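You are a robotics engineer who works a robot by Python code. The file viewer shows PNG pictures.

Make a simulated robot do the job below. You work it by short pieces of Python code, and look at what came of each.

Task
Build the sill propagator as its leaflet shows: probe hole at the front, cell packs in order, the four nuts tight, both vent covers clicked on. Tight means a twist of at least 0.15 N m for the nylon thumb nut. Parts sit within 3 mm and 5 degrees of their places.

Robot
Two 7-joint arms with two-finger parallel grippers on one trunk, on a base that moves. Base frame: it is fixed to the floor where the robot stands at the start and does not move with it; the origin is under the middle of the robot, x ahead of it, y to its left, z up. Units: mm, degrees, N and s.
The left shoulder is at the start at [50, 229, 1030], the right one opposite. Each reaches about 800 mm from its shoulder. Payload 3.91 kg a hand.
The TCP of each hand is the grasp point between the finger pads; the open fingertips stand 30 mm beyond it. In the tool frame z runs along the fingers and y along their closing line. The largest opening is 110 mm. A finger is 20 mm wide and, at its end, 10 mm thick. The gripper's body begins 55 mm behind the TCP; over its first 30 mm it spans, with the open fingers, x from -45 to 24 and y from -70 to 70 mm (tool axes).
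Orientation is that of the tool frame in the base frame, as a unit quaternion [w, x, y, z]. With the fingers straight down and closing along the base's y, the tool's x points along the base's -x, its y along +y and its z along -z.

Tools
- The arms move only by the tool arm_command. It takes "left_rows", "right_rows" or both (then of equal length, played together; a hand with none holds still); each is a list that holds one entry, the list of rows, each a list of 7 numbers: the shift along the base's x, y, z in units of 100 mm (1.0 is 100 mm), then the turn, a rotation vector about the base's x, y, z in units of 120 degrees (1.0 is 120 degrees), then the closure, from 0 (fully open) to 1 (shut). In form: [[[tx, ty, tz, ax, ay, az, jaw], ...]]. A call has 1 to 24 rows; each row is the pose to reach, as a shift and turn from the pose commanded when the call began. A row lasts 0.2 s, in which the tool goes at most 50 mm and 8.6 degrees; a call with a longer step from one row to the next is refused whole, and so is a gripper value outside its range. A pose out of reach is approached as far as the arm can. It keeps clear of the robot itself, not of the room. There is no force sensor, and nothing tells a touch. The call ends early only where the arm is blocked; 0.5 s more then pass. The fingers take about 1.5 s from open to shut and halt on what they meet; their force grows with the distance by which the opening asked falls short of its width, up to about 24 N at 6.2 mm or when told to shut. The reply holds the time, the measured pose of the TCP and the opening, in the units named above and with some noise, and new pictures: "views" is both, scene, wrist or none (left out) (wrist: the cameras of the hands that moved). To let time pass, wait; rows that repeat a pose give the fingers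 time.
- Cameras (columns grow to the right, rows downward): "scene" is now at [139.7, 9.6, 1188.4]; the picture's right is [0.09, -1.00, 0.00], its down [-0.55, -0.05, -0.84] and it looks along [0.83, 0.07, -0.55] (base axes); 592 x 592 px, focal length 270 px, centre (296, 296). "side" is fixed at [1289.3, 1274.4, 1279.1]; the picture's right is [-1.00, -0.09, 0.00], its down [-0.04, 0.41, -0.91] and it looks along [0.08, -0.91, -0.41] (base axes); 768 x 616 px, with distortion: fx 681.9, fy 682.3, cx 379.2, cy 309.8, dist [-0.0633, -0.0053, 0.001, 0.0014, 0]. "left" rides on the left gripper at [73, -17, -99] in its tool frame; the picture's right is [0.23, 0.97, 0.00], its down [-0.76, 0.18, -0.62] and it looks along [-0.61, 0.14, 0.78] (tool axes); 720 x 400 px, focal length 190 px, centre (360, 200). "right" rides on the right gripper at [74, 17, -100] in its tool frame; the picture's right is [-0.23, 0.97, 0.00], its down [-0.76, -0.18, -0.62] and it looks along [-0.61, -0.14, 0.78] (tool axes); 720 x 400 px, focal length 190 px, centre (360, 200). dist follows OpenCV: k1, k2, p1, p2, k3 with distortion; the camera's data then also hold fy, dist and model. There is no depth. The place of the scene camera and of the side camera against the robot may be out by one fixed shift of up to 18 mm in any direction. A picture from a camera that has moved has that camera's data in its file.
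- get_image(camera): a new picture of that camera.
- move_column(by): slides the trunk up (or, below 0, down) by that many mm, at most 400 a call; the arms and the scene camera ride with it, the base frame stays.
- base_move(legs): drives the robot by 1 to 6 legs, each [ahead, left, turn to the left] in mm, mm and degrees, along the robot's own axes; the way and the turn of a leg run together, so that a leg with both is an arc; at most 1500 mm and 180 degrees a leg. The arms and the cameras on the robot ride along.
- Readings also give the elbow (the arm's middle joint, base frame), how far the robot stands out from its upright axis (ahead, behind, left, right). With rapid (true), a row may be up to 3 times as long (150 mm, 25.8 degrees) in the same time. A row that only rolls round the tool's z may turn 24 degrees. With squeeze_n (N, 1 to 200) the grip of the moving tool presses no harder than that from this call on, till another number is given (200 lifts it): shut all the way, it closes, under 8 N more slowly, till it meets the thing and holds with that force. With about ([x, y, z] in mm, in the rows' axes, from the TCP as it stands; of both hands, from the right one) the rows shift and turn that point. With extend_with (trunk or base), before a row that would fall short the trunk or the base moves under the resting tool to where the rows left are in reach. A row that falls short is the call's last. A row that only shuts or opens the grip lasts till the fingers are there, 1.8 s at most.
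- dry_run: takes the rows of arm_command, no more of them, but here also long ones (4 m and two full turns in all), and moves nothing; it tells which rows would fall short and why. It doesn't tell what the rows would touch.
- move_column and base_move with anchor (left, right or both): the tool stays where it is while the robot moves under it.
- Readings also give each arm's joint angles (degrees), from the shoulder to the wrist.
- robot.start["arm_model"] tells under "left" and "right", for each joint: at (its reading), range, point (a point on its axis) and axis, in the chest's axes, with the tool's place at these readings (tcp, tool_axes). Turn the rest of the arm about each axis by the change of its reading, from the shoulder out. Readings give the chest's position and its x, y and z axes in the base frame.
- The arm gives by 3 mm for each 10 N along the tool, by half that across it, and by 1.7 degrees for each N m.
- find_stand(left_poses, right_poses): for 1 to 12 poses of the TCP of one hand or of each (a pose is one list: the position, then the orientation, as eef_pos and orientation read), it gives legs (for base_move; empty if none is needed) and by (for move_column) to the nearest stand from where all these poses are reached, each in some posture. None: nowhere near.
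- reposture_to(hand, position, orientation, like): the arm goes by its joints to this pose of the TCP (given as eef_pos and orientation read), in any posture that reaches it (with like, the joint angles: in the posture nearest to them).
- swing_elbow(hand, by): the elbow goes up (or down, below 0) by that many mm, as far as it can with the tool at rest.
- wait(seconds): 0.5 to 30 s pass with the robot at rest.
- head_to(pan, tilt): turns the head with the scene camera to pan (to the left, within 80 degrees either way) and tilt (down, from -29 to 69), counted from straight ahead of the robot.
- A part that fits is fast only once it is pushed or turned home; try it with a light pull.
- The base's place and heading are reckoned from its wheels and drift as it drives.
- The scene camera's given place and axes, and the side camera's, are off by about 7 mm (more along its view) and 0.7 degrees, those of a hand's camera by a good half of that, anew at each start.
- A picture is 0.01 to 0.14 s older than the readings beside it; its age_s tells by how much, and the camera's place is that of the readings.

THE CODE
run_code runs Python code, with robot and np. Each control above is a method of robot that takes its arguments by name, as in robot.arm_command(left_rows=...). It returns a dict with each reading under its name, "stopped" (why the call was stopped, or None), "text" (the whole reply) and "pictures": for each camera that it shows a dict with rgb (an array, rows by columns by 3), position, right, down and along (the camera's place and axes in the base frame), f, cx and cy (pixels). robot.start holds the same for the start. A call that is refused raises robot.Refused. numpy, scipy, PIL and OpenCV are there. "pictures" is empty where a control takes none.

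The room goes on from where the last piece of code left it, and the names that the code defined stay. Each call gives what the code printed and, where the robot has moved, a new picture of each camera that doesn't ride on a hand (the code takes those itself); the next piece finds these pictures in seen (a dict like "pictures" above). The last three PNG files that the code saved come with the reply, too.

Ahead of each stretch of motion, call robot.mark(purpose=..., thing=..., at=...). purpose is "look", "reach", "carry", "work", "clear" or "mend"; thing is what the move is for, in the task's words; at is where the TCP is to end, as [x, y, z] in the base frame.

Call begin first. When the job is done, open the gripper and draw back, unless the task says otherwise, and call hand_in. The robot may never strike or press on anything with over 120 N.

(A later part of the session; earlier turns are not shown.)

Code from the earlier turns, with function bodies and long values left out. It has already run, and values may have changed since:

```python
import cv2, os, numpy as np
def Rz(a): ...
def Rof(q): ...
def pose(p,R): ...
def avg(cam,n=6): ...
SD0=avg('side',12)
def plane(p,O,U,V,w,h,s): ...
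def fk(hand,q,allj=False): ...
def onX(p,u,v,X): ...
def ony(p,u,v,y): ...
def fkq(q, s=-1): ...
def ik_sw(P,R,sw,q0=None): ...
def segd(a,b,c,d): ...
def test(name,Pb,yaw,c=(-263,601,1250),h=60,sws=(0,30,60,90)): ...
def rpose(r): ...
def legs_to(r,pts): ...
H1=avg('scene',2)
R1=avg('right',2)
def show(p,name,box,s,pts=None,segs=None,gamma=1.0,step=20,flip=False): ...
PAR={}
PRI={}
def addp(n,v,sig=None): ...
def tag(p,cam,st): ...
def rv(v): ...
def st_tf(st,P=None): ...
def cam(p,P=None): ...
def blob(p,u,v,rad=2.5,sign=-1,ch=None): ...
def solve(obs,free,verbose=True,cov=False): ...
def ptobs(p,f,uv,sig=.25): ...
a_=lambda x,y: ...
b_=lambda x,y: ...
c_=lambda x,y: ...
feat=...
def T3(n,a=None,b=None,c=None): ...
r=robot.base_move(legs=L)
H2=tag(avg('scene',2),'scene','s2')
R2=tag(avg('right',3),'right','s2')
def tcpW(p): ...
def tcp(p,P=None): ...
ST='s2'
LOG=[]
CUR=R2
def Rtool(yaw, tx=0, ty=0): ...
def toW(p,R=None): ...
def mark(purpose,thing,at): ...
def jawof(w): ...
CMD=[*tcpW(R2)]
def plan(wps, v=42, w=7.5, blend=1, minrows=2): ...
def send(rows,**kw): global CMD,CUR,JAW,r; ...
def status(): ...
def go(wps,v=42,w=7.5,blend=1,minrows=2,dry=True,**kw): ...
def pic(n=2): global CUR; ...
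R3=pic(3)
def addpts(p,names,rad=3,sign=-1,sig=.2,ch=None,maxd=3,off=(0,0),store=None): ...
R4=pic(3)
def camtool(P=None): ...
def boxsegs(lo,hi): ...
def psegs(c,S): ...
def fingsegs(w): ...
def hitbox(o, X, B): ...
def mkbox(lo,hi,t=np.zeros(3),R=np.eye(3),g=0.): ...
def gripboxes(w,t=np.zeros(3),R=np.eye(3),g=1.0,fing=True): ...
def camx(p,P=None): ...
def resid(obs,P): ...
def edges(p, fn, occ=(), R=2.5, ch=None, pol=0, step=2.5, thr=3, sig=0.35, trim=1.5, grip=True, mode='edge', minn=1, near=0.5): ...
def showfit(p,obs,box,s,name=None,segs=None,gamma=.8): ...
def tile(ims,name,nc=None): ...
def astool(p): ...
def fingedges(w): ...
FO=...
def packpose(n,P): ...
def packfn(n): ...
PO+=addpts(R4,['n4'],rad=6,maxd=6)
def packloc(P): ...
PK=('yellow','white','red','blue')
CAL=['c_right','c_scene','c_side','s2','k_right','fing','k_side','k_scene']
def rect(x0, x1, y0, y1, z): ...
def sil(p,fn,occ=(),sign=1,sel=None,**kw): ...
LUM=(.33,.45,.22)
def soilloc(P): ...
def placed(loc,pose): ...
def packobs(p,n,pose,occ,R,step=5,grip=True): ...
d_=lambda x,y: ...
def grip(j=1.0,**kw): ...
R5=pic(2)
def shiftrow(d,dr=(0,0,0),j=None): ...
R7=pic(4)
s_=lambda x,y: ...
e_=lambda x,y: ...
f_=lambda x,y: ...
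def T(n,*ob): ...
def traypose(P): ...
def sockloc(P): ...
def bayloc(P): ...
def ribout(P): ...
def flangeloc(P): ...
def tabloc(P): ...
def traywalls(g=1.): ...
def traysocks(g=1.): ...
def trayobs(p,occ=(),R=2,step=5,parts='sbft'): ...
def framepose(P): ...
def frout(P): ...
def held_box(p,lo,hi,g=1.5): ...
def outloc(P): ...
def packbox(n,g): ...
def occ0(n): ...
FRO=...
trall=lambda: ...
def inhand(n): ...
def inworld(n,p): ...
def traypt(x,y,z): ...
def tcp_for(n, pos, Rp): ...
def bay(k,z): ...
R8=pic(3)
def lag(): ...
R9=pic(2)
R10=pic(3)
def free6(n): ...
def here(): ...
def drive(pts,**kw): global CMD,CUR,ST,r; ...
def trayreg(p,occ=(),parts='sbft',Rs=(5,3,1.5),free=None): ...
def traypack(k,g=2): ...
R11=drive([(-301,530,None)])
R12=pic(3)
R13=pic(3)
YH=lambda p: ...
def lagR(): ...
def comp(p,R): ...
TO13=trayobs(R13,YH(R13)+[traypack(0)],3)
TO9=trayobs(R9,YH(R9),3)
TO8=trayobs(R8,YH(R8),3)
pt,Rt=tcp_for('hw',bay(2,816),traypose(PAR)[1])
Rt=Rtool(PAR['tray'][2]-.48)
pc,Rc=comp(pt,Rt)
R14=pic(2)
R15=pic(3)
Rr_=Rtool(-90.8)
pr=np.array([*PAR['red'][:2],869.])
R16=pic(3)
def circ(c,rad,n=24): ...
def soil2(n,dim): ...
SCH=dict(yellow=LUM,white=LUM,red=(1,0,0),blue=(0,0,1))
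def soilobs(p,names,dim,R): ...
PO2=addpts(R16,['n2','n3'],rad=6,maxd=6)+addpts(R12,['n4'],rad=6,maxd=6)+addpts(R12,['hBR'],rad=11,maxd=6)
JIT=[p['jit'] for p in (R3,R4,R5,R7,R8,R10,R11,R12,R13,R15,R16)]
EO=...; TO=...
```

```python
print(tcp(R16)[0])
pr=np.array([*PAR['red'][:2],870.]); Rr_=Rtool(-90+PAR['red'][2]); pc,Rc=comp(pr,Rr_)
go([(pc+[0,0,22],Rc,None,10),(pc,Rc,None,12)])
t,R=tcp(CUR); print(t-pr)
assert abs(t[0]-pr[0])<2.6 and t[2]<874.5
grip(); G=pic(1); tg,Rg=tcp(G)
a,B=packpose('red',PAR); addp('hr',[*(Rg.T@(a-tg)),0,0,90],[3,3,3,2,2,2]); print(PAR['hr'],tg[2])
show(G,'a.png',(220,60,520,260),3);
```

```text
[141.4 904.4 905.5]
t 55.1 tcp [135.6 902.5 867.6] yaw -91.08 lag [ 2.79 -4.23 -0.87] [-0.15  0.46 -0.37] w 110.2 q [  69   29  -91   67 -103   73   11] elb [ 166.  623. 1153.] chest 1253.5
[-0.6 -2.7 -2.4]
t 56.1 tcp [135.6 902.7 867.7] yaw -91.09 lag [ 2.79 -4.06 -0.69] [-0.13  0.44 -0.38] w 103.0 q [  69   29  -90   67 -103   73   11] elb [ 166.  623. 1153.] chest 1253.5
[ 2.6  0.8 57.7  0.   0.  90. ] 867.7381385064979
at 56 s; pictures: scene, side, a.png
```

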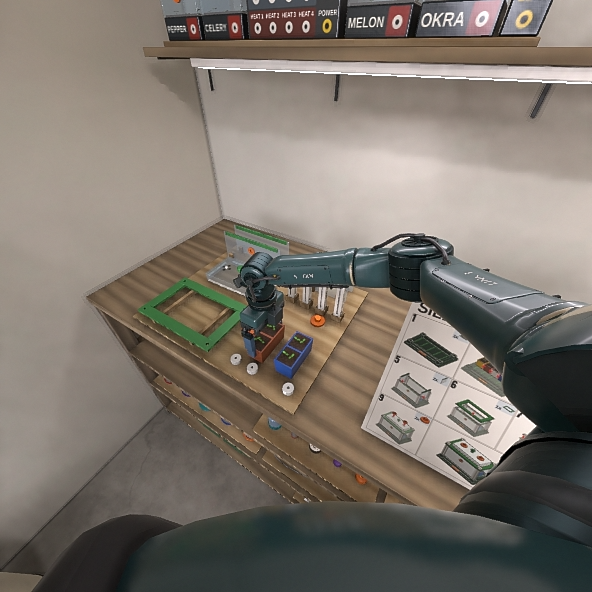

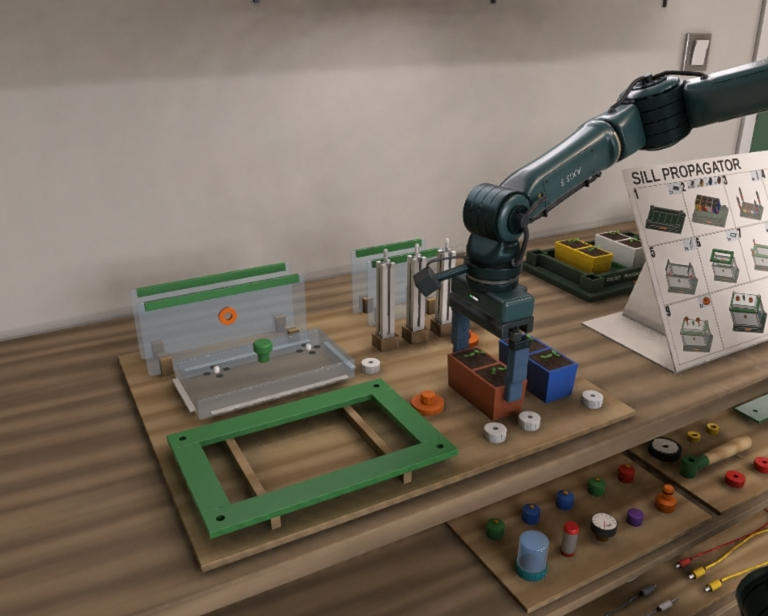

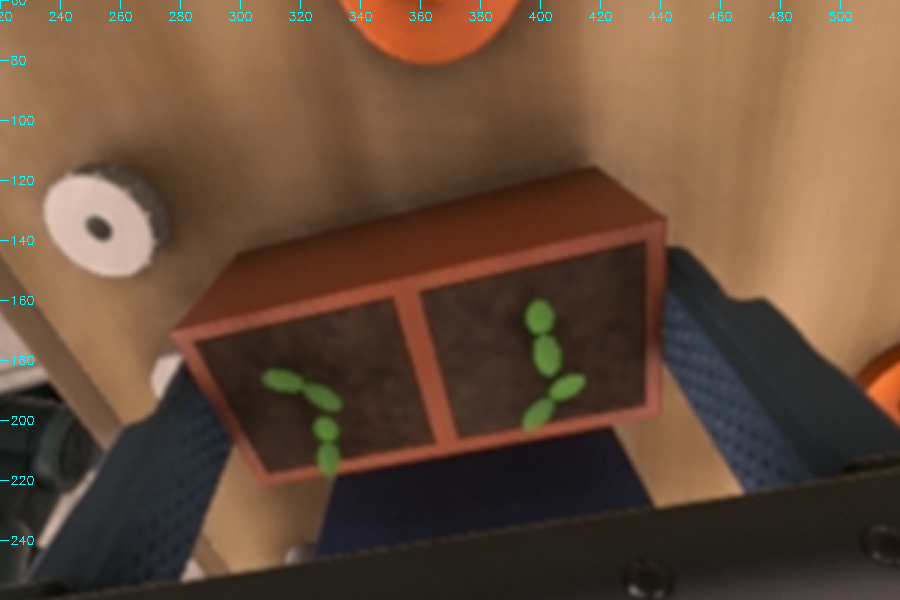

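```python
mark('carry','red cell pack',bay(1,874))
Rb=Rtool(-90+PAR['tray'][2])
go([(pc+[0,0,25],Rc,None,25),(pc+[5,-5,90],Rc,None),((260,800,1045),Rb,None),((390,650,1040),Rb,None),(bay(1,1000)+[0,50,0],Rb,None),(bay(1,965),Rb,None),(bay(1,935),Rb,None,25)],v=48)
R17=pic(3); T17=astool(R17)
PAR['pk'][:]=(103.6,48.6,47.2); PAR['rim'][:]=(3.7,2.78,0); 
def soilloc(P):
    a,b,c=P['sn']; z=47.1; return np.concatenate([rect(b,a,-c,c,z),rect(-a,-b,-c,c,z)])
for Rr in (4,1.5):
    HO=edges(T17,placed(soilloc,inhand('hr')),R=Rr,ch=SCH['red'],pol=-1,step=4,grip='all',near=.2); solve(HO,['hr'],verbose=Rr<2)
LH=lambda p:[held_box(p,(-27,-55,10),(30,55,62))]
TO17=trayobs(R17,LH(R17)+[traypack(0),traypack(2)],3)
showfit(R17,TO17,(140,0,620,260),2.7,'a.png',segs=np.concatenate([trall(),placed(soilloc,inworld('hr',R17))(PAR),placed(soilloc,free6('ty'))(PAR)]),gamma=.6);
```

```text
t 60.8 tcp [408.4 417.7 938.3] yaw -91.08 lag [2.45 1.78 3.34] [-0.07  0.17  0.1 ] w 103.0 q [  72   99 -100   76  -79   64  -55] elb [ 172.  284. 1258.] chest 1252.4
hr [ 0.17  0.22 57.79 -0.26 -0.32 90.22] +- [0.19 0.11 0.11 0.19 0.18 0.1 ]
n 110 med px 0.053 rms 0.108
at 61 s; pictures: scene, side, a.png
```

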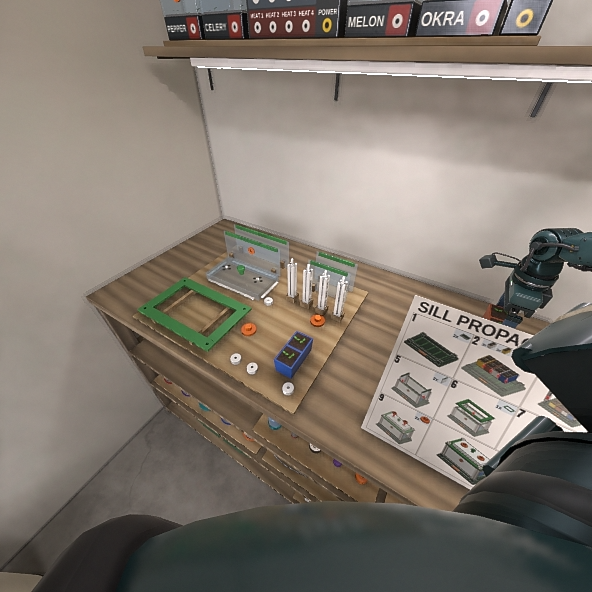

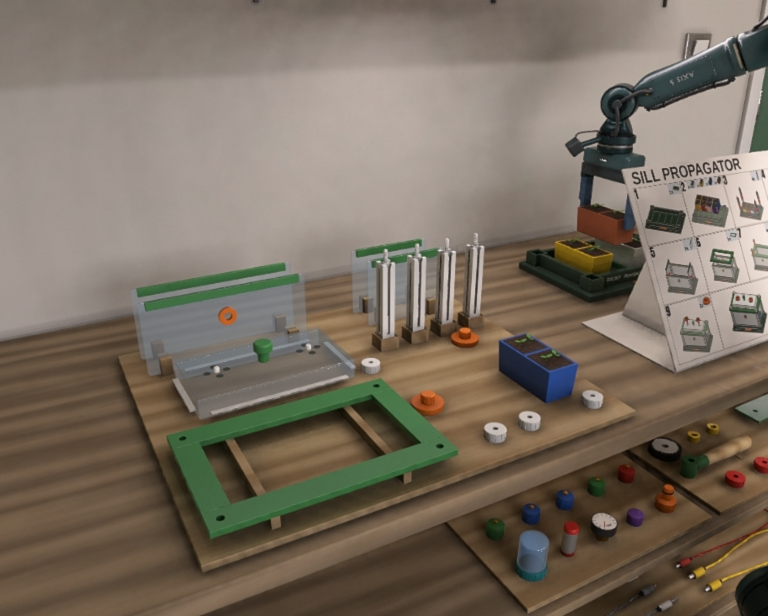

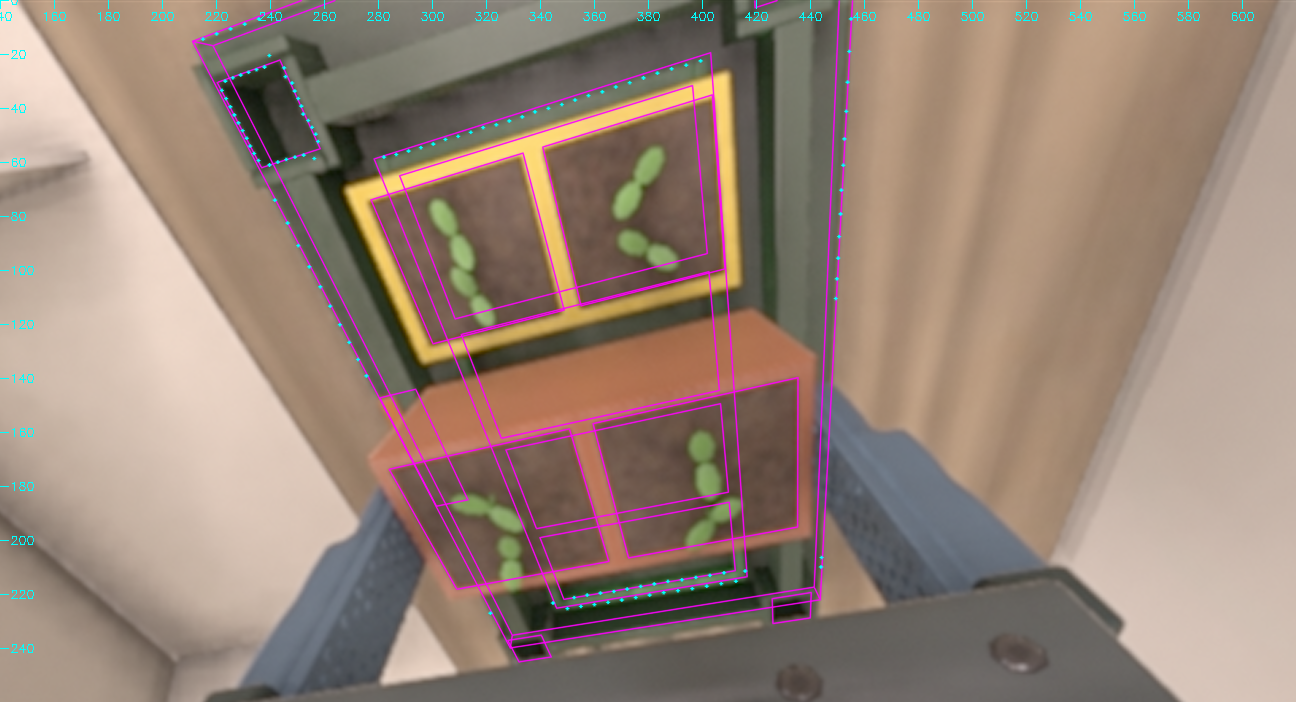

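```python
addp('hx',PAR['hr'].copy(),[3,3,3,2,2,2]); TG=astool(G)
for Rr in (5,1.5):
    o=edges(TG,placed(soilloc,inhand('hx')),R=Rr,ch=SCH['red'],pol=-1,step=4,grip='all',near=.2); solve(o,['hx'],verbose=Rr<2)
print(inworld('hx',G)(PAR)[0],PAR['red']); addpts(G,['n3'],rad=7,maxd=8)
print(G['age_s'], r['right_eef_pos'], tcpW(R17)[0])
for l in LOG[-12:]: print(l[0],l[1],l[3],np.round(l[4],2),l[5])
```

```text
hx [ 0.13  0.25 57.82 -0.22 -0.38 90.23] +- [0.19 0.11 0.11 0.19 0.18 0.1 ]
n 110 med px 0.061 rms 0.138
[135.7 902.7 809.9] [136.3 905.2  -0.7]
n3 [251.3 133.4] [1.8 2.7] ; 
0.018 [969.7, 15.6, 938.3] [969.3  14.9 938.3]
36.3 [ 376.6  406.7 1039.4] [ 1.5 -1.7  0.5] [-0.3 -0.1 -0.1] [82.3, 110.5, -89.6, 89.6, -87.3, 83.3, -140.6]
39.8 [252.  903.  903.2] [ 1.6 -0.4  0.2] [-0.4  0.1 -0.1] [72.4, 29.9, -87.1, 47.3, -97.3, 75.7, -101.2]
40.8 [250.3 902.  872.6] [ 1.5 -1.9  2.8] [-0.3  0.1  0.1] [69.7, 26.5, -87.1, 40.6, -97.2, 72.5, -104.4]
41.8 [251.2 903.1 871.5] [ 2.5 -0.7  1.7] [-0.4  0.1 -0.3] [69.7, 26.5, -87.1, 40.6, -97.2, 72.5, -103.9]
46.4 [407.5 362.1 900.2] [ 2.2 -0.9  0.2] [-0.7 -0.2 -0.3] [70.5, 100.0, -109.1, 70.8, -72.4, 55.6, -153.3]
47.4 [407.1 363.6 879.4] [ 2.8 -0.3  3.7] [-0.7 -0.1 -0.1] [69.2, 96.8, -113.2, 67.4, -66.8, 51.5, -156.4]
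48.1 [407.3 362.9 876.7] [ 3. -1.  1.] [-0.2  0.3 -0.1] [69.1, 96.6, -113.6, 66.8, -65.7, 51.4, -157.3]
50.2 [ 386.7  518.3 1037.3] [ 1.7 -1.7  2.3] [-0.2 -0.1 -0.2] [76.9, 95.6, -82.3, 86.7, -88.7, 84.9, -113.4]
53.5 [139.7 903.4 905.6] [ 3.4 -1.5  1.6] [-0.1  0.2 -0. ] [72.1, 31.8, -89.6, 71.0, -101.4, 76.7, 11.7]
55.1 [135.6 902.5 867.6] [ 2.8 -4.2 -0.9] [-0.1  0.5 -0.4] [68.7, 29.4, -90.6, 67.1, -103.0, 72.8, 10.9]
56.1 [135.6 902.7 867.7] [ 2.8 -4.1 -0.7] [-0.1  0.4 -0.4] [68.7, 29.4, -90.5, 67.1, -103.0, 72.9, 10.9]
60.8 [408.4 417.7 938.3] [2.4 1.8 3.3] [-0.1  0.2  0.1] [72.0, 98.9, -100.2, 75.5, -79.4, 64.0, -54.9]
at 61 s; pictures: none, as the robot has not moved
```

```python
PG=addpts(G,['n3'],rad=7,maxd=8)+edges(G,soil2('red','sn'),R=5,ch=SCH['red'],pol=-1,step=5,sig=.4,thr=5,near=.1)
ty_o=lambda p,n='ty':edges(p,placed(soilloc,free6(n)),LH(p) if p is R17 else (YH(p) if p is R13 else ()),R=2.5,ch=LUM,pol=-1,step=5,sig=.3)
XO=ty_o(R17)+ty_o(R13)+ty_o(R15)+ty_o(R11)+ty_o(R10)+ty_o(R15,'tw')
PICS=dict(R3=R3,R4=R4,R5=R5,R7=R7,R8=R8,R10=R10,R11=R11,R12=R12,R13=R13,R15=R15,R16=R16,G=G,R17=R17)
for p in PICS.values(): PRI[p['jit']][1][:]=[1.2,1.2,1.2,.15,.15,.15]
ALL=PO+PO2+FO+EO+TO+FRO+PG+XO+TO17
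FREE=list(feat)+CAL+list(PK)+['s3','sn','sf','zs','tray','tz','td','tab','frame','fd','ty','tw']+[p['jit'] for p in PICS.values()]
solve(ALL,FREE,verbose=CAL+['s3','tray','tz','td','zs','sn','hFR','hBL'])
for n,p in PICS.items():
    t=tcp(p)[0]; l=min(LOG,key=lambda l:np.linalg.norm(l[1]-t)); j=PAR[p['jit']]
    c=cam(p)['position']; dt=j[:3]+np.cross(np.radians(j[3:]),t-c)
    with np.printoptions(precision=2): print(n,'lag',l[3],l[4],'true-rep',dt,j[3:],'true-cmd',l[3]+dt)
```

```text
n3 [251.3 133.4] [1.8 2.7] ; 
hFR [  50.36 1030.67  830.53] +- [0.47 0.42 0.94]
hBL [ 203.22 1278.17  830.72] +- [0.67 0.61 0.94]
c_right [-0.96  0.02  3.88 -0.08 -0.3   0.18] +- [0.15 0.42 0.64 0.06 0.05 0.04]
c_scene [-9.8  10.31 -0.21  0.21 -0.08 -0.45] +- [1.1  1.23 0.89 0.12 0.11 0.06]
c_side [-9.16  6.5  -9.08  0.01  0.35  0.19] +- [1.12 0.95 1.03 0.05 0.07 0.04]
s2 [-0.47  1.31 -0.11] +- [0.19 0.32 0.04]
k_right [-0.02 -0.6   0.2 ] +- [0.09 0.13 0.17]
fing [ 0.7   9.61 29.42] +- [0.14 0.1  0.64]
k_side [-0.   -0.65 -0.51] +- [0.1  0.39 0.4 ]
k_scene [-0.01 -0.65 -0.61] +- [0.1  0.35 0.38]
s3 [-2.17  2.55 -0.08] +- [0.72 0.92 0.07]
sn [48.07  2.87 20.58] +- [0.06 0.02 0.02]
zs [856.55] +- [0.82]
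tray [405.09 389.86  -1.14] +- [0.74 0.6  0.09]
tz [813.05 823.63 838.01 801.82] +- [0.84 0.82 0.81 0.83]
td [ 99.5  149.78  75.25 125.16  10.19  16.5   52.12  53.01   3.05] +- [0.12 0.17 0.09 0.13 0.03 1.   0.08 0.06 0.04]
n 3212 med px 0.151 rms 0.404
R3 lag [-0.14  0.44 -2.11] [ 0.05 -0.06 -0.24] true-rep [ 0.26 -0.09  0.51] [ 0.08  0.03 -0.03] true-cmd [ 0.12  0.35 -1.6 ]
R4 lag [-0.87  2.26 -0.24] [-0.08  0.13  0.26] true-rep [-1.12  0.34  0.62] [ 0.03 -0.09 -0.05] true-cmd [-1.99  2.6   0.38]
R5 lag [ 1.85 -2.47  1.41] [ 0.11 -0.27 -0.05] true-rep [-1.69  0.31 -0.15] [ 0.01  0.01 -0.05] true-cmd [ 0.16 -2.16  1.25]
R7 lag [ 1.79 -1.24 -1.1 ] [-0.08 -0.29  0.04] true-rep [-0.67 -0.06 -1.26] [ 0.09  0.01 -0.13] true-cmd [ 1.12 -1.3  -2.36]
R8 lag [ 1.81 -0.72  1.1 ] [-0.27 -0.09 -0.01] true-rep [-0.94  1.19 -0.93] [-0.24  0.1   0.02] true-cmd [0.87 0.47 0.17]
R10 lag [ 1.47 -1.73  0.54] [-0.26 -0.05 -0.15] true-rep [-1.21 -1.28 -0.01] [ 0.2   0.05 -0.05] true-cmd [ 0.26 -3.01  0.54]
R11 lag [ 1.46 -1.74  0.53] [-0.26 -0.05 -0.15] true-rep [0.75 0.73 0.49] [-0.07 -0.05 -0.05] true-cmd [ 2.21 -1.    1.02]
R12 lag [ 1.64 -0.4   0.22] [-0.41  0.09 -0.12] true-rep [-0.28 -0.61 -0.5 ] [ 0.29 -0.34  0.12] true-cmd [ 1.36 -1.01 -0.29]
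R13 lag [ 2.2  -0.85  0.25] [-0.72 -0.16 -0.32] true-rep [-0.18 -0.24  0.61] [ 0.18 -0.03  0.02] true-cmd [ 2.02 -1.09  0.86]
R15 lag [ 1.68 -1.68  2.26] [-0.25 -0.09 -0.21] true-rep [-0.09 -0.68  0.25] [-0.   -0.17 -0.11] true-cmd [ 1.59 -2.36  2.51]
R16 lag [ 3.43 -1.52  1.57] [-0.08  0.24 -0.02] true-rep [-0.33  0.21 -0.13] [ 0.05 -0.05 -0.07] true-cmd [ 3.1  -1.31  1.44]
G lag [ 2.79 -4.06 -0.69] [-0.13  0.44 -0.38] true-rep [ 0.75  1.86 -0.02] [ 0.21  0.03 -0.04] true-cmd [ 3.54 -2.2  -0.71]
R17 lag [2.45 1.78 3.34] [-0.07  0.17  0.1 ] true-rep [ 0.42  0.23 -0.35] [ 0.23 -0.04  0.13] true-cmd [2.87 2.01 2.99]
at 61 s; pictures: none, as the robot has not moved
```

```python
_pic=pic
def pic(n=2):
    p=_pic(n); PRI[p['jit']][1][:]=[1.2,1.2,1.2,.15,.15,.15]; return p
def comp(p,R):
    # command that should bring the true tool pose (as seen in CUR) to p,R
    A,b=st_tf(ST); t,Rt=tcp(CUR); tc=A@CMD[0]+b; Rc=A@CMD[1]
    return np.array(p)-(t-tc),(Rt@Rc.T).T@R
CUR=R17
pt,Rt=tcp_for('hr',bay(1,816),traypose(PAR)[1]); print(pt,tcp(R17)[0]); pt[2]=874
pc,Rc=comp(pt,Rb)
go([(pc+[0,0,40],Rc,None,20),(pc+[0,0,15],Rc,None,14)])
R18=pic(2); o=ty_o(R18)+trayobs(R18,LH(R18)+[traypack(0),traypack(2)],3,parts='sb'); solve(o,[R18['jit']]); print(tcp(R18)[0]-pt)
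showfit(R18,o,(180,0,520,260),3,'a.png',segs=np.concatenate([trall(),placed(soilloc,free6('ty'))(PAR)]),gamma=.6);
```

```text
[405.4 415.8 873.8] [408.1 418.  938.3]
t 62.4 tcp [406.2 413.3 887.4] yaw -91.5 lag [ 3.45 -0.84  1.65] [ 0.02  0.35 -0.09] w 103.0 q [  67   94 -106   71  -73   54  -57] elb [ 186.  302. 1250.] chest 1252.4
j18 [-0.56 -0.02 -0.54  0.31 -0.    0.04] +- [0.15 0.18 0.08 0.08 0.06 0.03]
n 173 med px 0.105 rms 0.193
[ 0.2 -2.5 12.8]
at 62 s; pictures: scene, side, a.png
```

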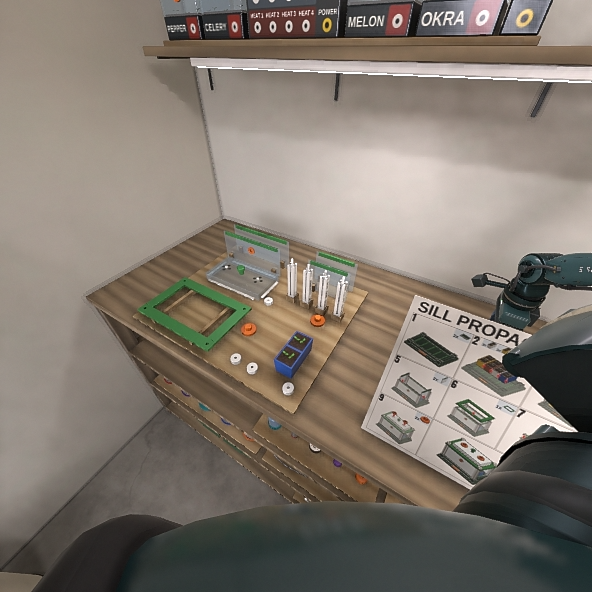

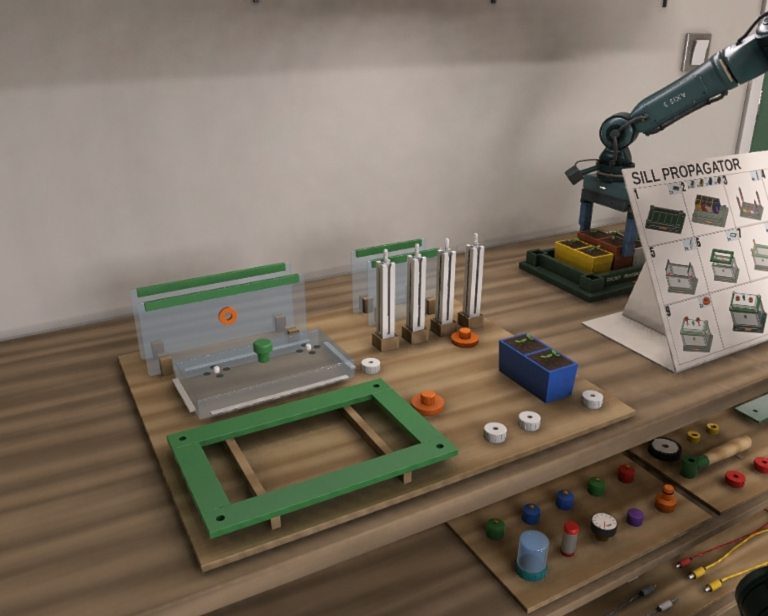

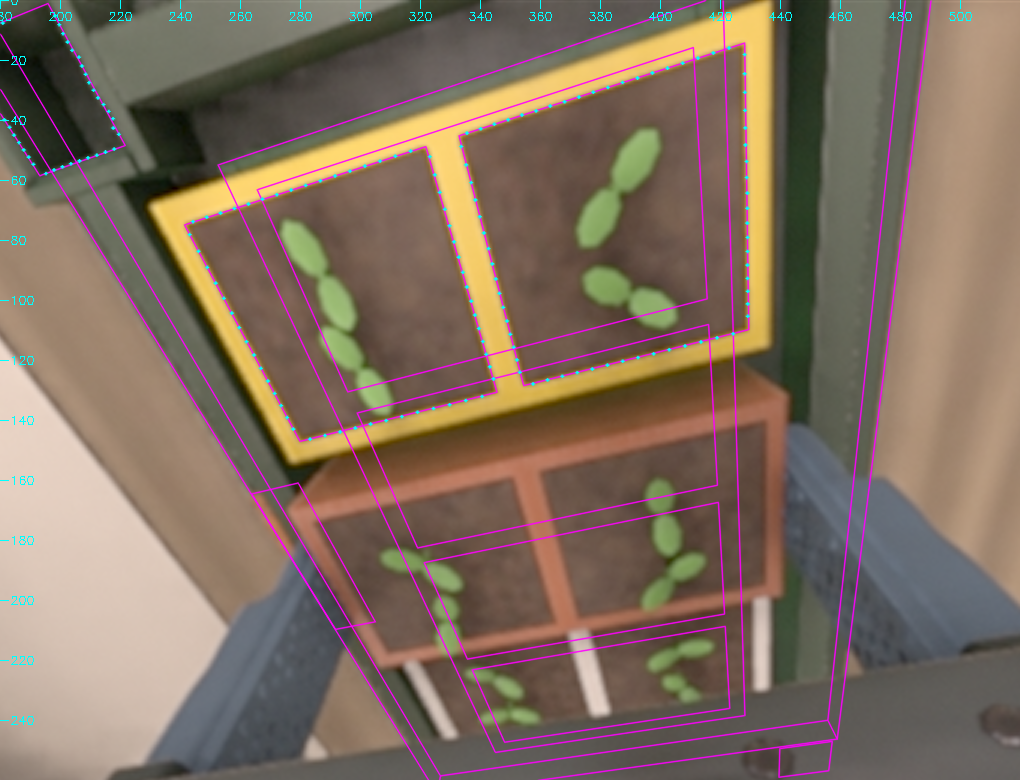

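```python
pc,Rc=comp(pt,Rb)
go([(pc+[0,0,11],Rc,None,4),(pc+[0,0,-1],Rc,None,7)])
R19=pic(2); o=ty_o(R19); solve(o,[R19['jit']]); print(tcp(R19)[0]-pt)
for Rr in (4,1.5):
    HO=edges(astool(R19),placed(soilloc,inhand('hr')),R=Rr,ch=SCH['red'],pol=-1,step=4,grip='all',near=.2); solve(HO,['hr'],verbose=Rr<2)
print(inworld('hr',R19)(PAR)[0],bay(1,816),PAR['ty'])
```

```text
t 63.5 tcp [406.1 416.9 874.9] yaw -91.55 lag [3.52 0.18 3.03] [ 0.13  0.49 -0.42] w 103.0 q [  66   92 -108   70  -72   52  -58] elb [ 190.  305. 1247.] chest 1252.8
j19 [-0.85 -0.57  0.2   0.25 -0.1   0.1 ] +- [0.17 0.23 0.08 0.12 0.08 0.03]
n 135 med px 0.109 rms 0.128
[-0.2  0.5  1.1]
hr [-0.21  0.18 58.22 -0.31 -0.33 90.27] +- [0.2  0.11 0.11 0.2  0.18 0.1 ]
n 110 med px 0.058 rms 0.152
[405.3 416.1 816.9] [405.6 416.4 816. ] [406.9 469.2 816.6   0.4  -0.1  -1.1]
at 64 s; pictures: scene, side
```

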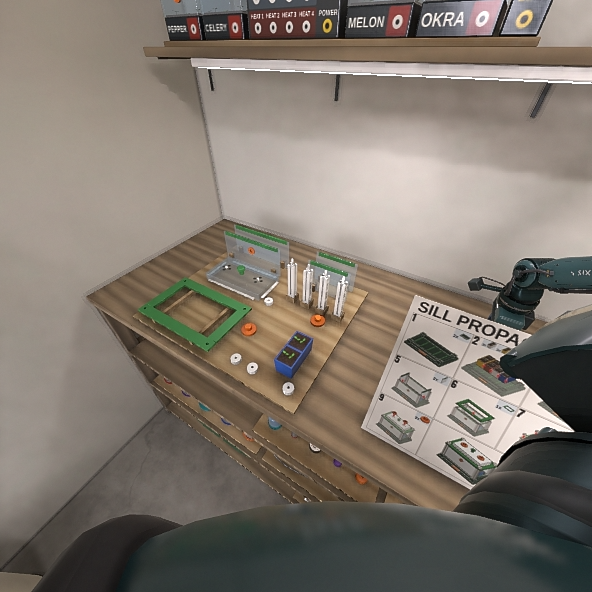

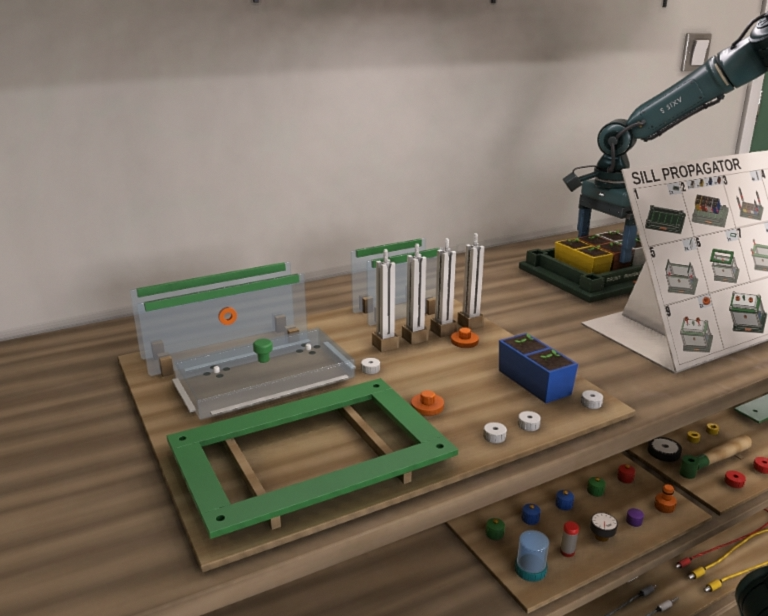

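```python
mark('clear','red cell pack',pt+[0,0,120])
grip(0.0)
Rq=Rtool(-90+PAR['blue'][2]); pb=np.array([*PAR['blue'][:2],870.])
go([(pc+[0,0,28],Rc,None,18),(pc+[0,10,110],Rc,None),((385,620,1020),Rq,None)],v=46)
R20=pic(2)
mark('reach','blue cell pack',pb)
off=np.array([2.8,-1.5,1])
go([((300,700,1020),Rq,None),(pb-off+[10,-10,110],Rq,None),(pb-off+[0,0,70],Rq,None),(pb-off+[0,0,28],Rq,None,22)],v=46)
R21=pic(2)
o=edges(R21,soil2('blue','sn'),R=5,ch=SCH['blue'],pol=-1,step=4,sig=.3,thr=5,near=.1)+addpts(R21,['n1','n2','n3'],rad=6,maxd=5); solve(o,[R21['jit']]); print(tcp(R21)[0]-pb)
showfit(R21,o,(180,0,520,260),3,'a.png',segs=soil2('blue','sn')(PAR));
```

```text
t 64.2 tcp [405.1 416.4 872.9] yaw -91.34 lag [ 2.6  -0.26  0.98] [-0.08  0.47 -0.21] w 110.0 q [  66   92 -108   70  -72   52  -58] elb [ 190.  311. 1244.] chest 1250.6
t 67.1 tcp [ 388.3  619.7 1019.5] yaw -90.88 lag [ 3.29 -0.33 -0.52] [-0.04  0.42 -0.21] w 110.0 q [ 79  80 -85  78 -90  84 -30] elb [ 218.  379. 1243.] chest 1255.6
t 69.8 tcp [134.1 820.5 900.2] yaw -90.96 lag [ 2.13 -1.46  3.17] [-0.06  0.32 -0.29] w 110.0 q [  72   47  -94   93 -104   74   20] elb [ 211.  542. 1176.] chest 1250.7
n1 [302.1 186.1] [-2.4  1.3] ; n2 [247.7  80.9] [-2.1  1.1] ; code17:35: RuntimeWarning: invalid value encountered in scalar divide
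  u+=(w*xx).sum()/w.sum(); v+=(w*yy).sum()/w.sum()
n3 [199.  -13.1] [nan nan] REJ; 
j21 [ 1.23  0.13 -0.49  0.08 -0.13  0.1 ] +- [0.31 0.24 0.19 0.1  0.1  0.06]
n 96 med px 0.059 rms 0.122
[ 0.6  0.2 29.7]
at 70 s; pictures: scene, side, a.png
```

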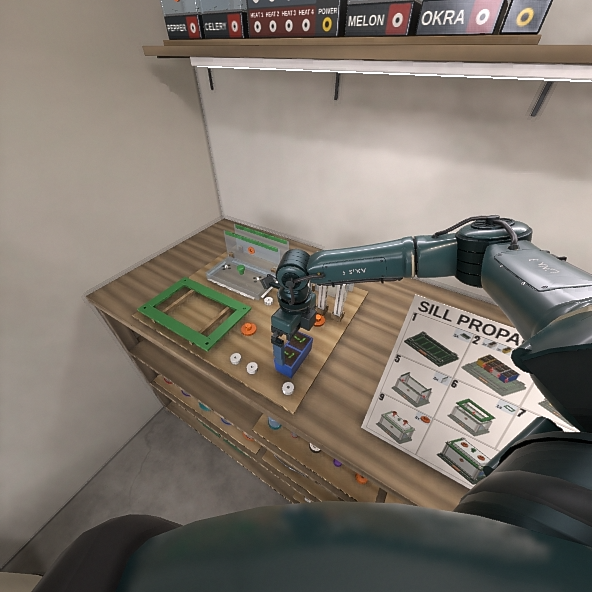

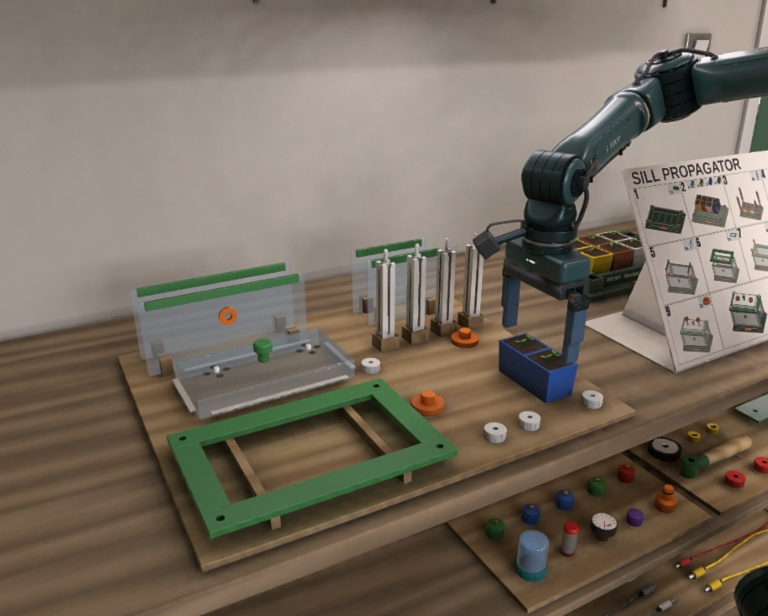

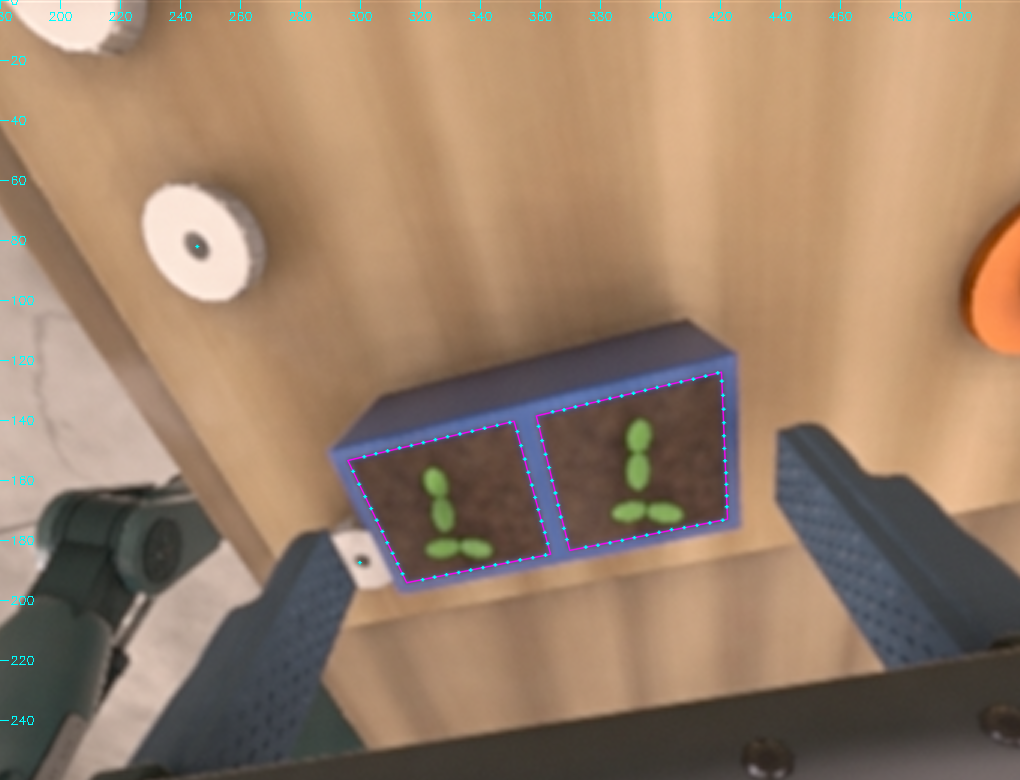

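```python
pc,Rc=comp(pb,Rq)
go([(pc+[0,0,12],Rc,None,16),(pc,Rc,None,10)])
t,R=tcp(CUR); assert abs(t[0]-pb[0])<3 and t[2]<875
grip(); tg,Rg=tcp(CUR); addp('hb',[0,0,tg[2]-810,0,0,90],[3,3,3,2,2,2])
mark('carry','blue cell pack',bay(3,874))
off=np.array([3,0,2])
go([(pc+[0,0,25],Rc,None,25),(pc+[5,-5,90],Rc,None),((255,750,1045),Rb,None),((390,630,1040),Rb,None),(bay(3,985)+[0,70,0],Rb,None),(bay(3,950)-off,Rb,None),(bay(3,915)-off,Rb,None,22)],v=49)
R22=pic(2)
for Rr in (4,1.5):
    HO=edges(astool(R22),placed(soilloc,inhand('hb')),R=Rr,ch=SCH['blue'],pol=-1,step=4,grip='all',near=.2); solve(HO,['hb'],verbose=Rr<2)
for Rr in (3,1.5):
    o=edges(R22,placed(soilloc,free6('tw')),LH(R22),R=Rr,ch=LUM,pol=-1,step=5)+trayobs(R22,LH(R22)+[traypack(k) for k in range(3)],Rr,parts='st'); solve(o,[R22['jit']],verbose=Rr<2)
print(inworld('hb',R22)(PAR)[0],bay(3,816))
showfit(R22,o,(180,0,520,260),3,'a.png',segs=np.concatenate([trall(),placed(soilloc,free6('tw'))(PAR)]),gamma=.6);
```

```text
t 70.9 tcp [133.5 819.6 868.2] yaw -90.81 lag [ 2.07 -2.17  0.85] [ 0.07  0.6  -0.32] w 110.0 q [  69   45  -95   90 -105   70   19] elb [ 206.  546. 1164.] chest 1250.7
t 71.9 tcp [133.5 819.6 868.2] yaw -90.8 lag [ 2.09 -2.13  0.92] [ 0.09  0.59 -0.31] w 103.2 q [  69   45  -95   90 -105   70   19] elb [ 206.  546. 1164.] chest 1250.7
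t 76.2 tcp [402.8 310.6 911.9] yaw -91.22 lag [ 2.29  0.26 -1.08] [-0.23  0.39 -0.04] w 103.2 q [  79  105 -116   68  -72   58  -72] elb [ 151.  254. 1257.] chest 1253.1
hb [-0.53  0.34 58.61  0.2  -0.13 90.1 ] +- [0.2  0.11 0.12 0.2  0.18 0.11]
n 107 med px 0.066 rms 0.126
j22 [ 2.63  0.46 -3.43  0.19  0.98  0.29] +- [0.2  1.2  0.19 0.14 0.07 0.1 ]
n 83 med px 0.128 rms 0.408
[404.4 310.5 849.9] [403.5 310.4 816. ]
at 76 s; pictures: scene, side, a.png
```

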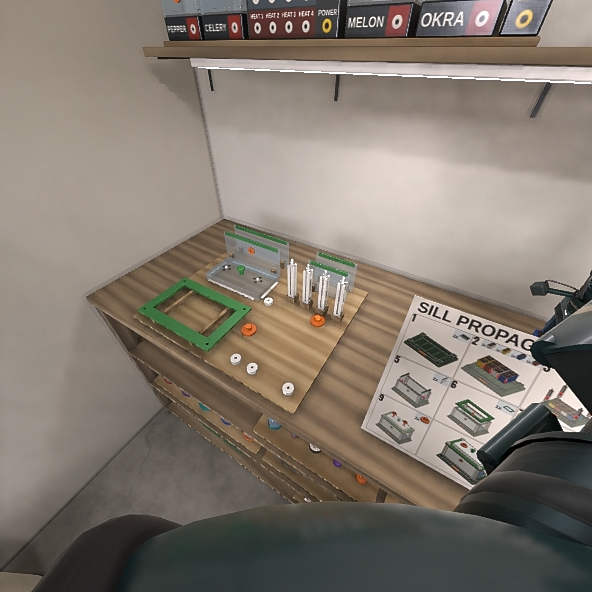

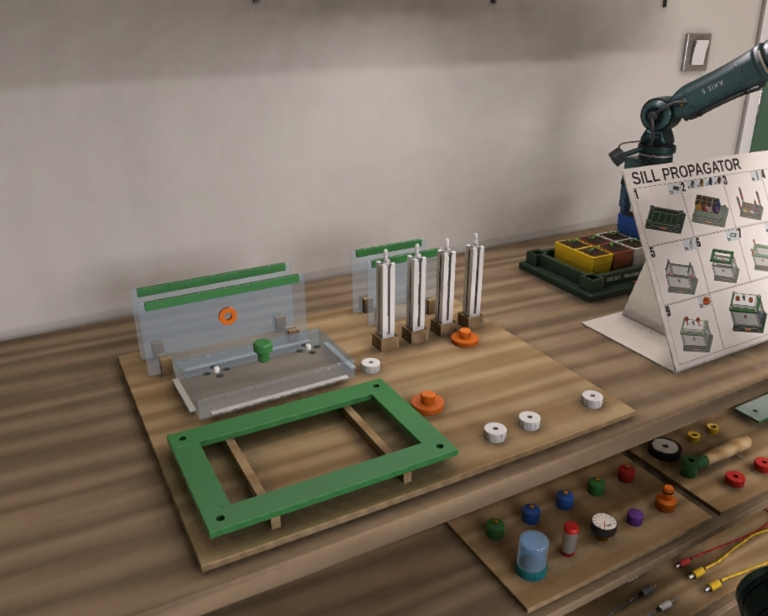

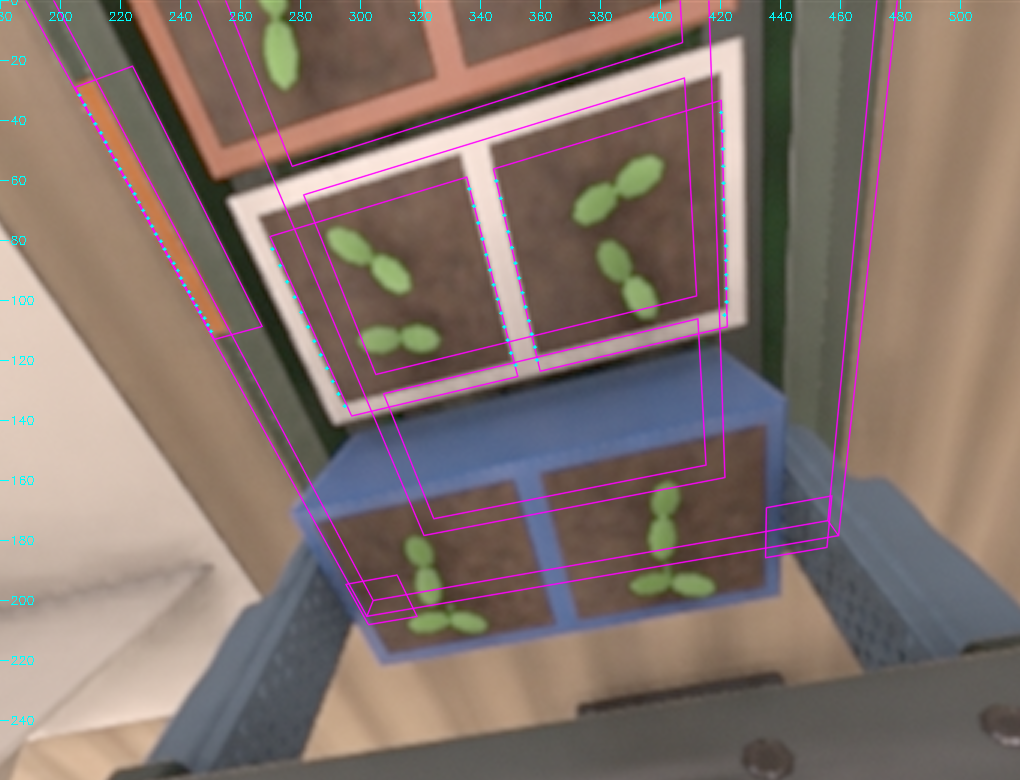

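```python
PAR[R22['jit']][:]=0
addp('tw',[*bay(2,816.5),0,0,PAR['tray'][2]],[2,2,.4,.3,.3,1]); addp('tr',[405.3,416.1,816.5,0,0,PAR['tray'][2]],[2,2,.4,.3,.3,1])
TCH=dict(ty=LUM,tw=LUM,tr=(1,0,0),tb=(0,0,1))
def tpobs(p,names,occ=(),R=2.5,step=5): return sum([edges(p,placed(soilloc,free6(n)),occ,R=R,ch=TCH[n],pol=-1,step=step,sig=.3,thr=5,near=.15) for n in names],[])
for Rr in (5,2):
    o22=tpobs(R22,['tw','tr'],LH(R22),Rr)+trayobs(R22,LH(R22)+[traypack(k) for k in range(3)],Rr,parts='st')
    o20=tpobs(R20,['ty','tw','tr'],(),min(Rr,2.5),3)+trayobs(R20,[traypack(k) for k in range(3)],min(Rr,2.5))
    o15=tpobs(R15,['ty','tw'],(),2,3)+trayobs(R15,[traypack(0),traypack(2)],2)
    o19=tpobs(R19,['ty','tw'],LH(R19),Rr)
    solve(o22+o20+o15+o19,['tw','tr',R22['jit'],R20['jit'],R15['jit'],R19['jit']],verbose=Rr<3)
print(inworld('hb',R22)(PAR)[0],bay(3,816),bay(2,816))
showfit(R22,o22,(180,0,520,260),2.5,'a.png',segs=np.concatenate([placed(soilloc,free6(n))(PAR) for n in ('tw','tr')]),gamma=.6);
```

```text
tw [405.28 363.24 815.69   0.31   0.04  -1.14] +- [0.13 0.26 0.2  0.21 0.13 0.11]
tr [405.82 415.67 816.59   0.1   -0.03  -1.24] +- [0.19 0.31 0.23 0.28 0.2  0.11]
j22 [-0.7  -0.63 -0.69  0.02 -0.07  0.05] +- [0.29 0.38 0.23 0.12 0.09 0.1 ]
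j20 [-0.24  2.01  1.99  0.01 -0.15 -0.02] +- [0.6  0.57 0.52 0.11 0.09 0.08]
j14 [-0.37 -0.23  0.12 -0.05 -0.18 -0.11] +- [0.4  0.31 0.26 0.06 0.07 0.03]
j19 [-0.85 -0.48  0.18  0.2  -0.1   0.1 ] +- [0.16 0.19 0.08 0.1  0.08 0.03]
n 748 med px 0.134 rms 0.33
[402.1 309.2 852.6] [403.5 310.4 816. ] [404.6 363.4 816. ]
at 76 s; pictures: a.png
```

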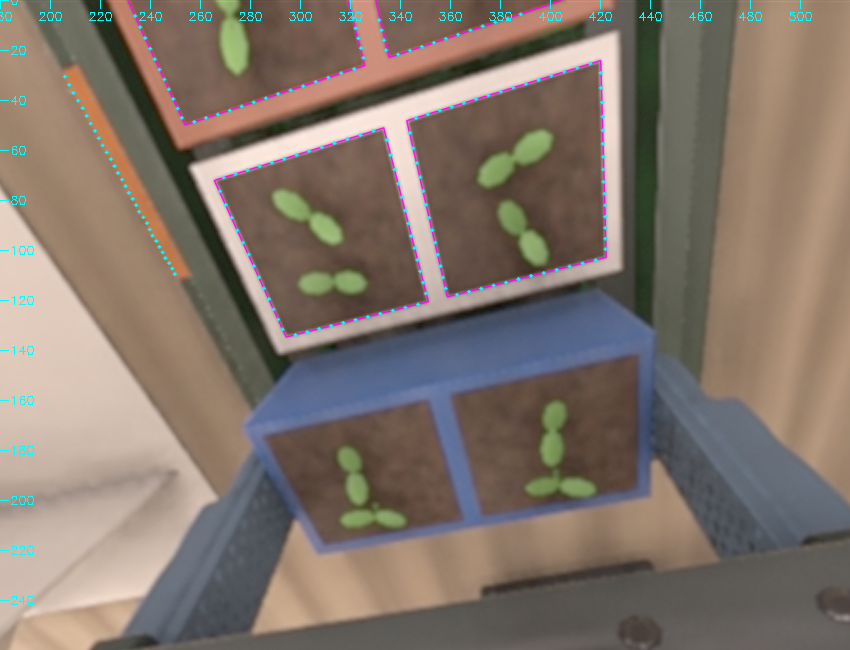

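```python
pt,Rt=tcp_for('hb',bay(3,816)+[.4,0,0],traypose(PAR)[1]); pc,Rc=comp(pt,Rb)
go([(pc+[0,0,22],Rc,None,10),(pc+[0,0,13],Rc,None,8)])
def chk():
    p=pic(2)
    for Rr in (4,1.5):
        o=tpobs(p,['tw'],LH(p),Rr); solve(o,[p['jit']],verbose=False)
        HO=edges(astool(p),placed(soilloc,inhand('hb')),R=Rr,ch=SCH['blue'],pol=-1,step=4,grip='all',near=.2); solve(HO,['hb'],verbose=False)
    d=inworld('hb',p)(PAR)[0]-bay(3,816); print('pack - bay',d,PAR[p['jit']]); return d
d=chk()
pc,Rc=comp(pt,Rb)
go([(pc+[0,0,9],Rc,None,5),(pc+[0,0,-1.5],Rc,None,7)])
d=chk()
```

```text
t 77.4 tcp [403.8 310.6 890.7] yaw -91.32 lag [ 1.61 -0.7   1.29] [-0.05  0.26 -0.12] w 103.2 q [  79  102 -122   65  -67   54  -74] elb [ 160.  267. 1254.] chest 1253.0
pack - bay [ 0.3 -1.5 15.1] [-0.4 -1.4 -1.   0.  -0.   0.1]
t 78.5 tcp [404.4 311.4 875.3] yaw -91.22 lag [ 1.77 -1.59  2.48] [-0.03  0.51 -0.04] w 103.2 q [  79   99 -126   63  -62   51  -76] elb [ 171.  279. 1248.] chest 1253.4
pack - bay [ 0.8  0.6 -0.1] [-0.1  0.1 -0.9  0.  -0.  -0. ]
at 79 s; pictures: scene, side
```

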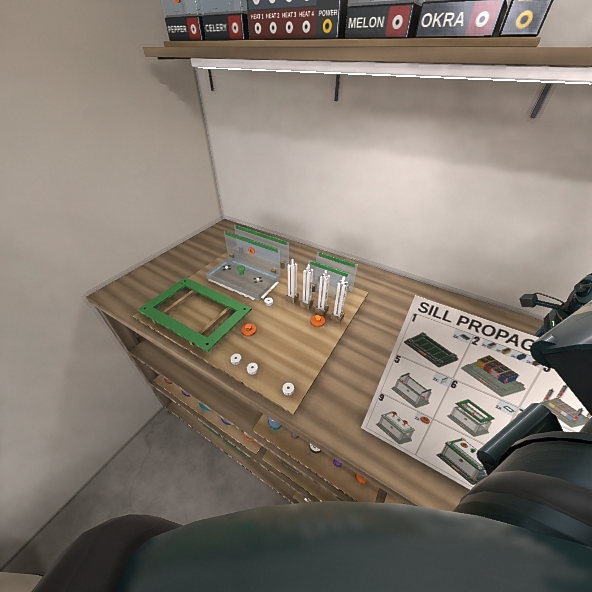

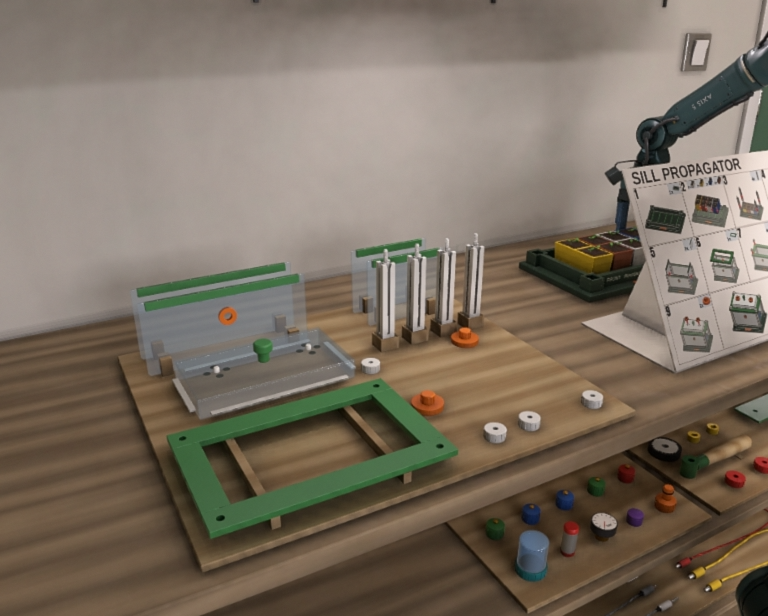

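```python
addp('pd',[10,3.3,944.5,3,16],[1,1,3,.5,2])   # half width, slot half width, top z, stud radius, stud height
for i,(x,y) in enumerate([(329.3,942.5),(328.6,890.6),(327.9,838.7),(327.2,786.8)]): addp('p%d'%(i+1),[x,y,-.8],[4,4,2])
def postpose(n): return lambda P:(np.array([P[n][0],P[n][1],P['pd'][2]]),Rz(P[n][2]))
def bartops(P):
    h,s=P['pd'][:2]; return np.concatenate([rect(*sorted((a*s,a*h)),*sorted((b*s,b*h)),0) for a in (-1,1) for b in (-1,1)])
def postbox(P,z0=-112): h=P['pd'][0]; return boxsegs((-h,-h,z0),(h,h,0))
def studloc(P): return circ((0,0,P['pd'][4]),P['pd'][3],8)
pall=lambda:np.concatenate([placed(f,postpose('p%d'%i))(PAR) for i in range(1,5) for f in (bartops,postbox,studloc)])
SD22=tag(avg('side',4),'side',None)
tile([showfit(R4,[],(120,60,340,170),6,segs=None),showfit(R4,[],(120,60,340,170),6,segs=pall())],'a.png',1)
showfit(SD22,[],(365,225,495,360),8,'b.png',segs=pall());
```

```text
at 79 s; pictures: a.png, b.png
```

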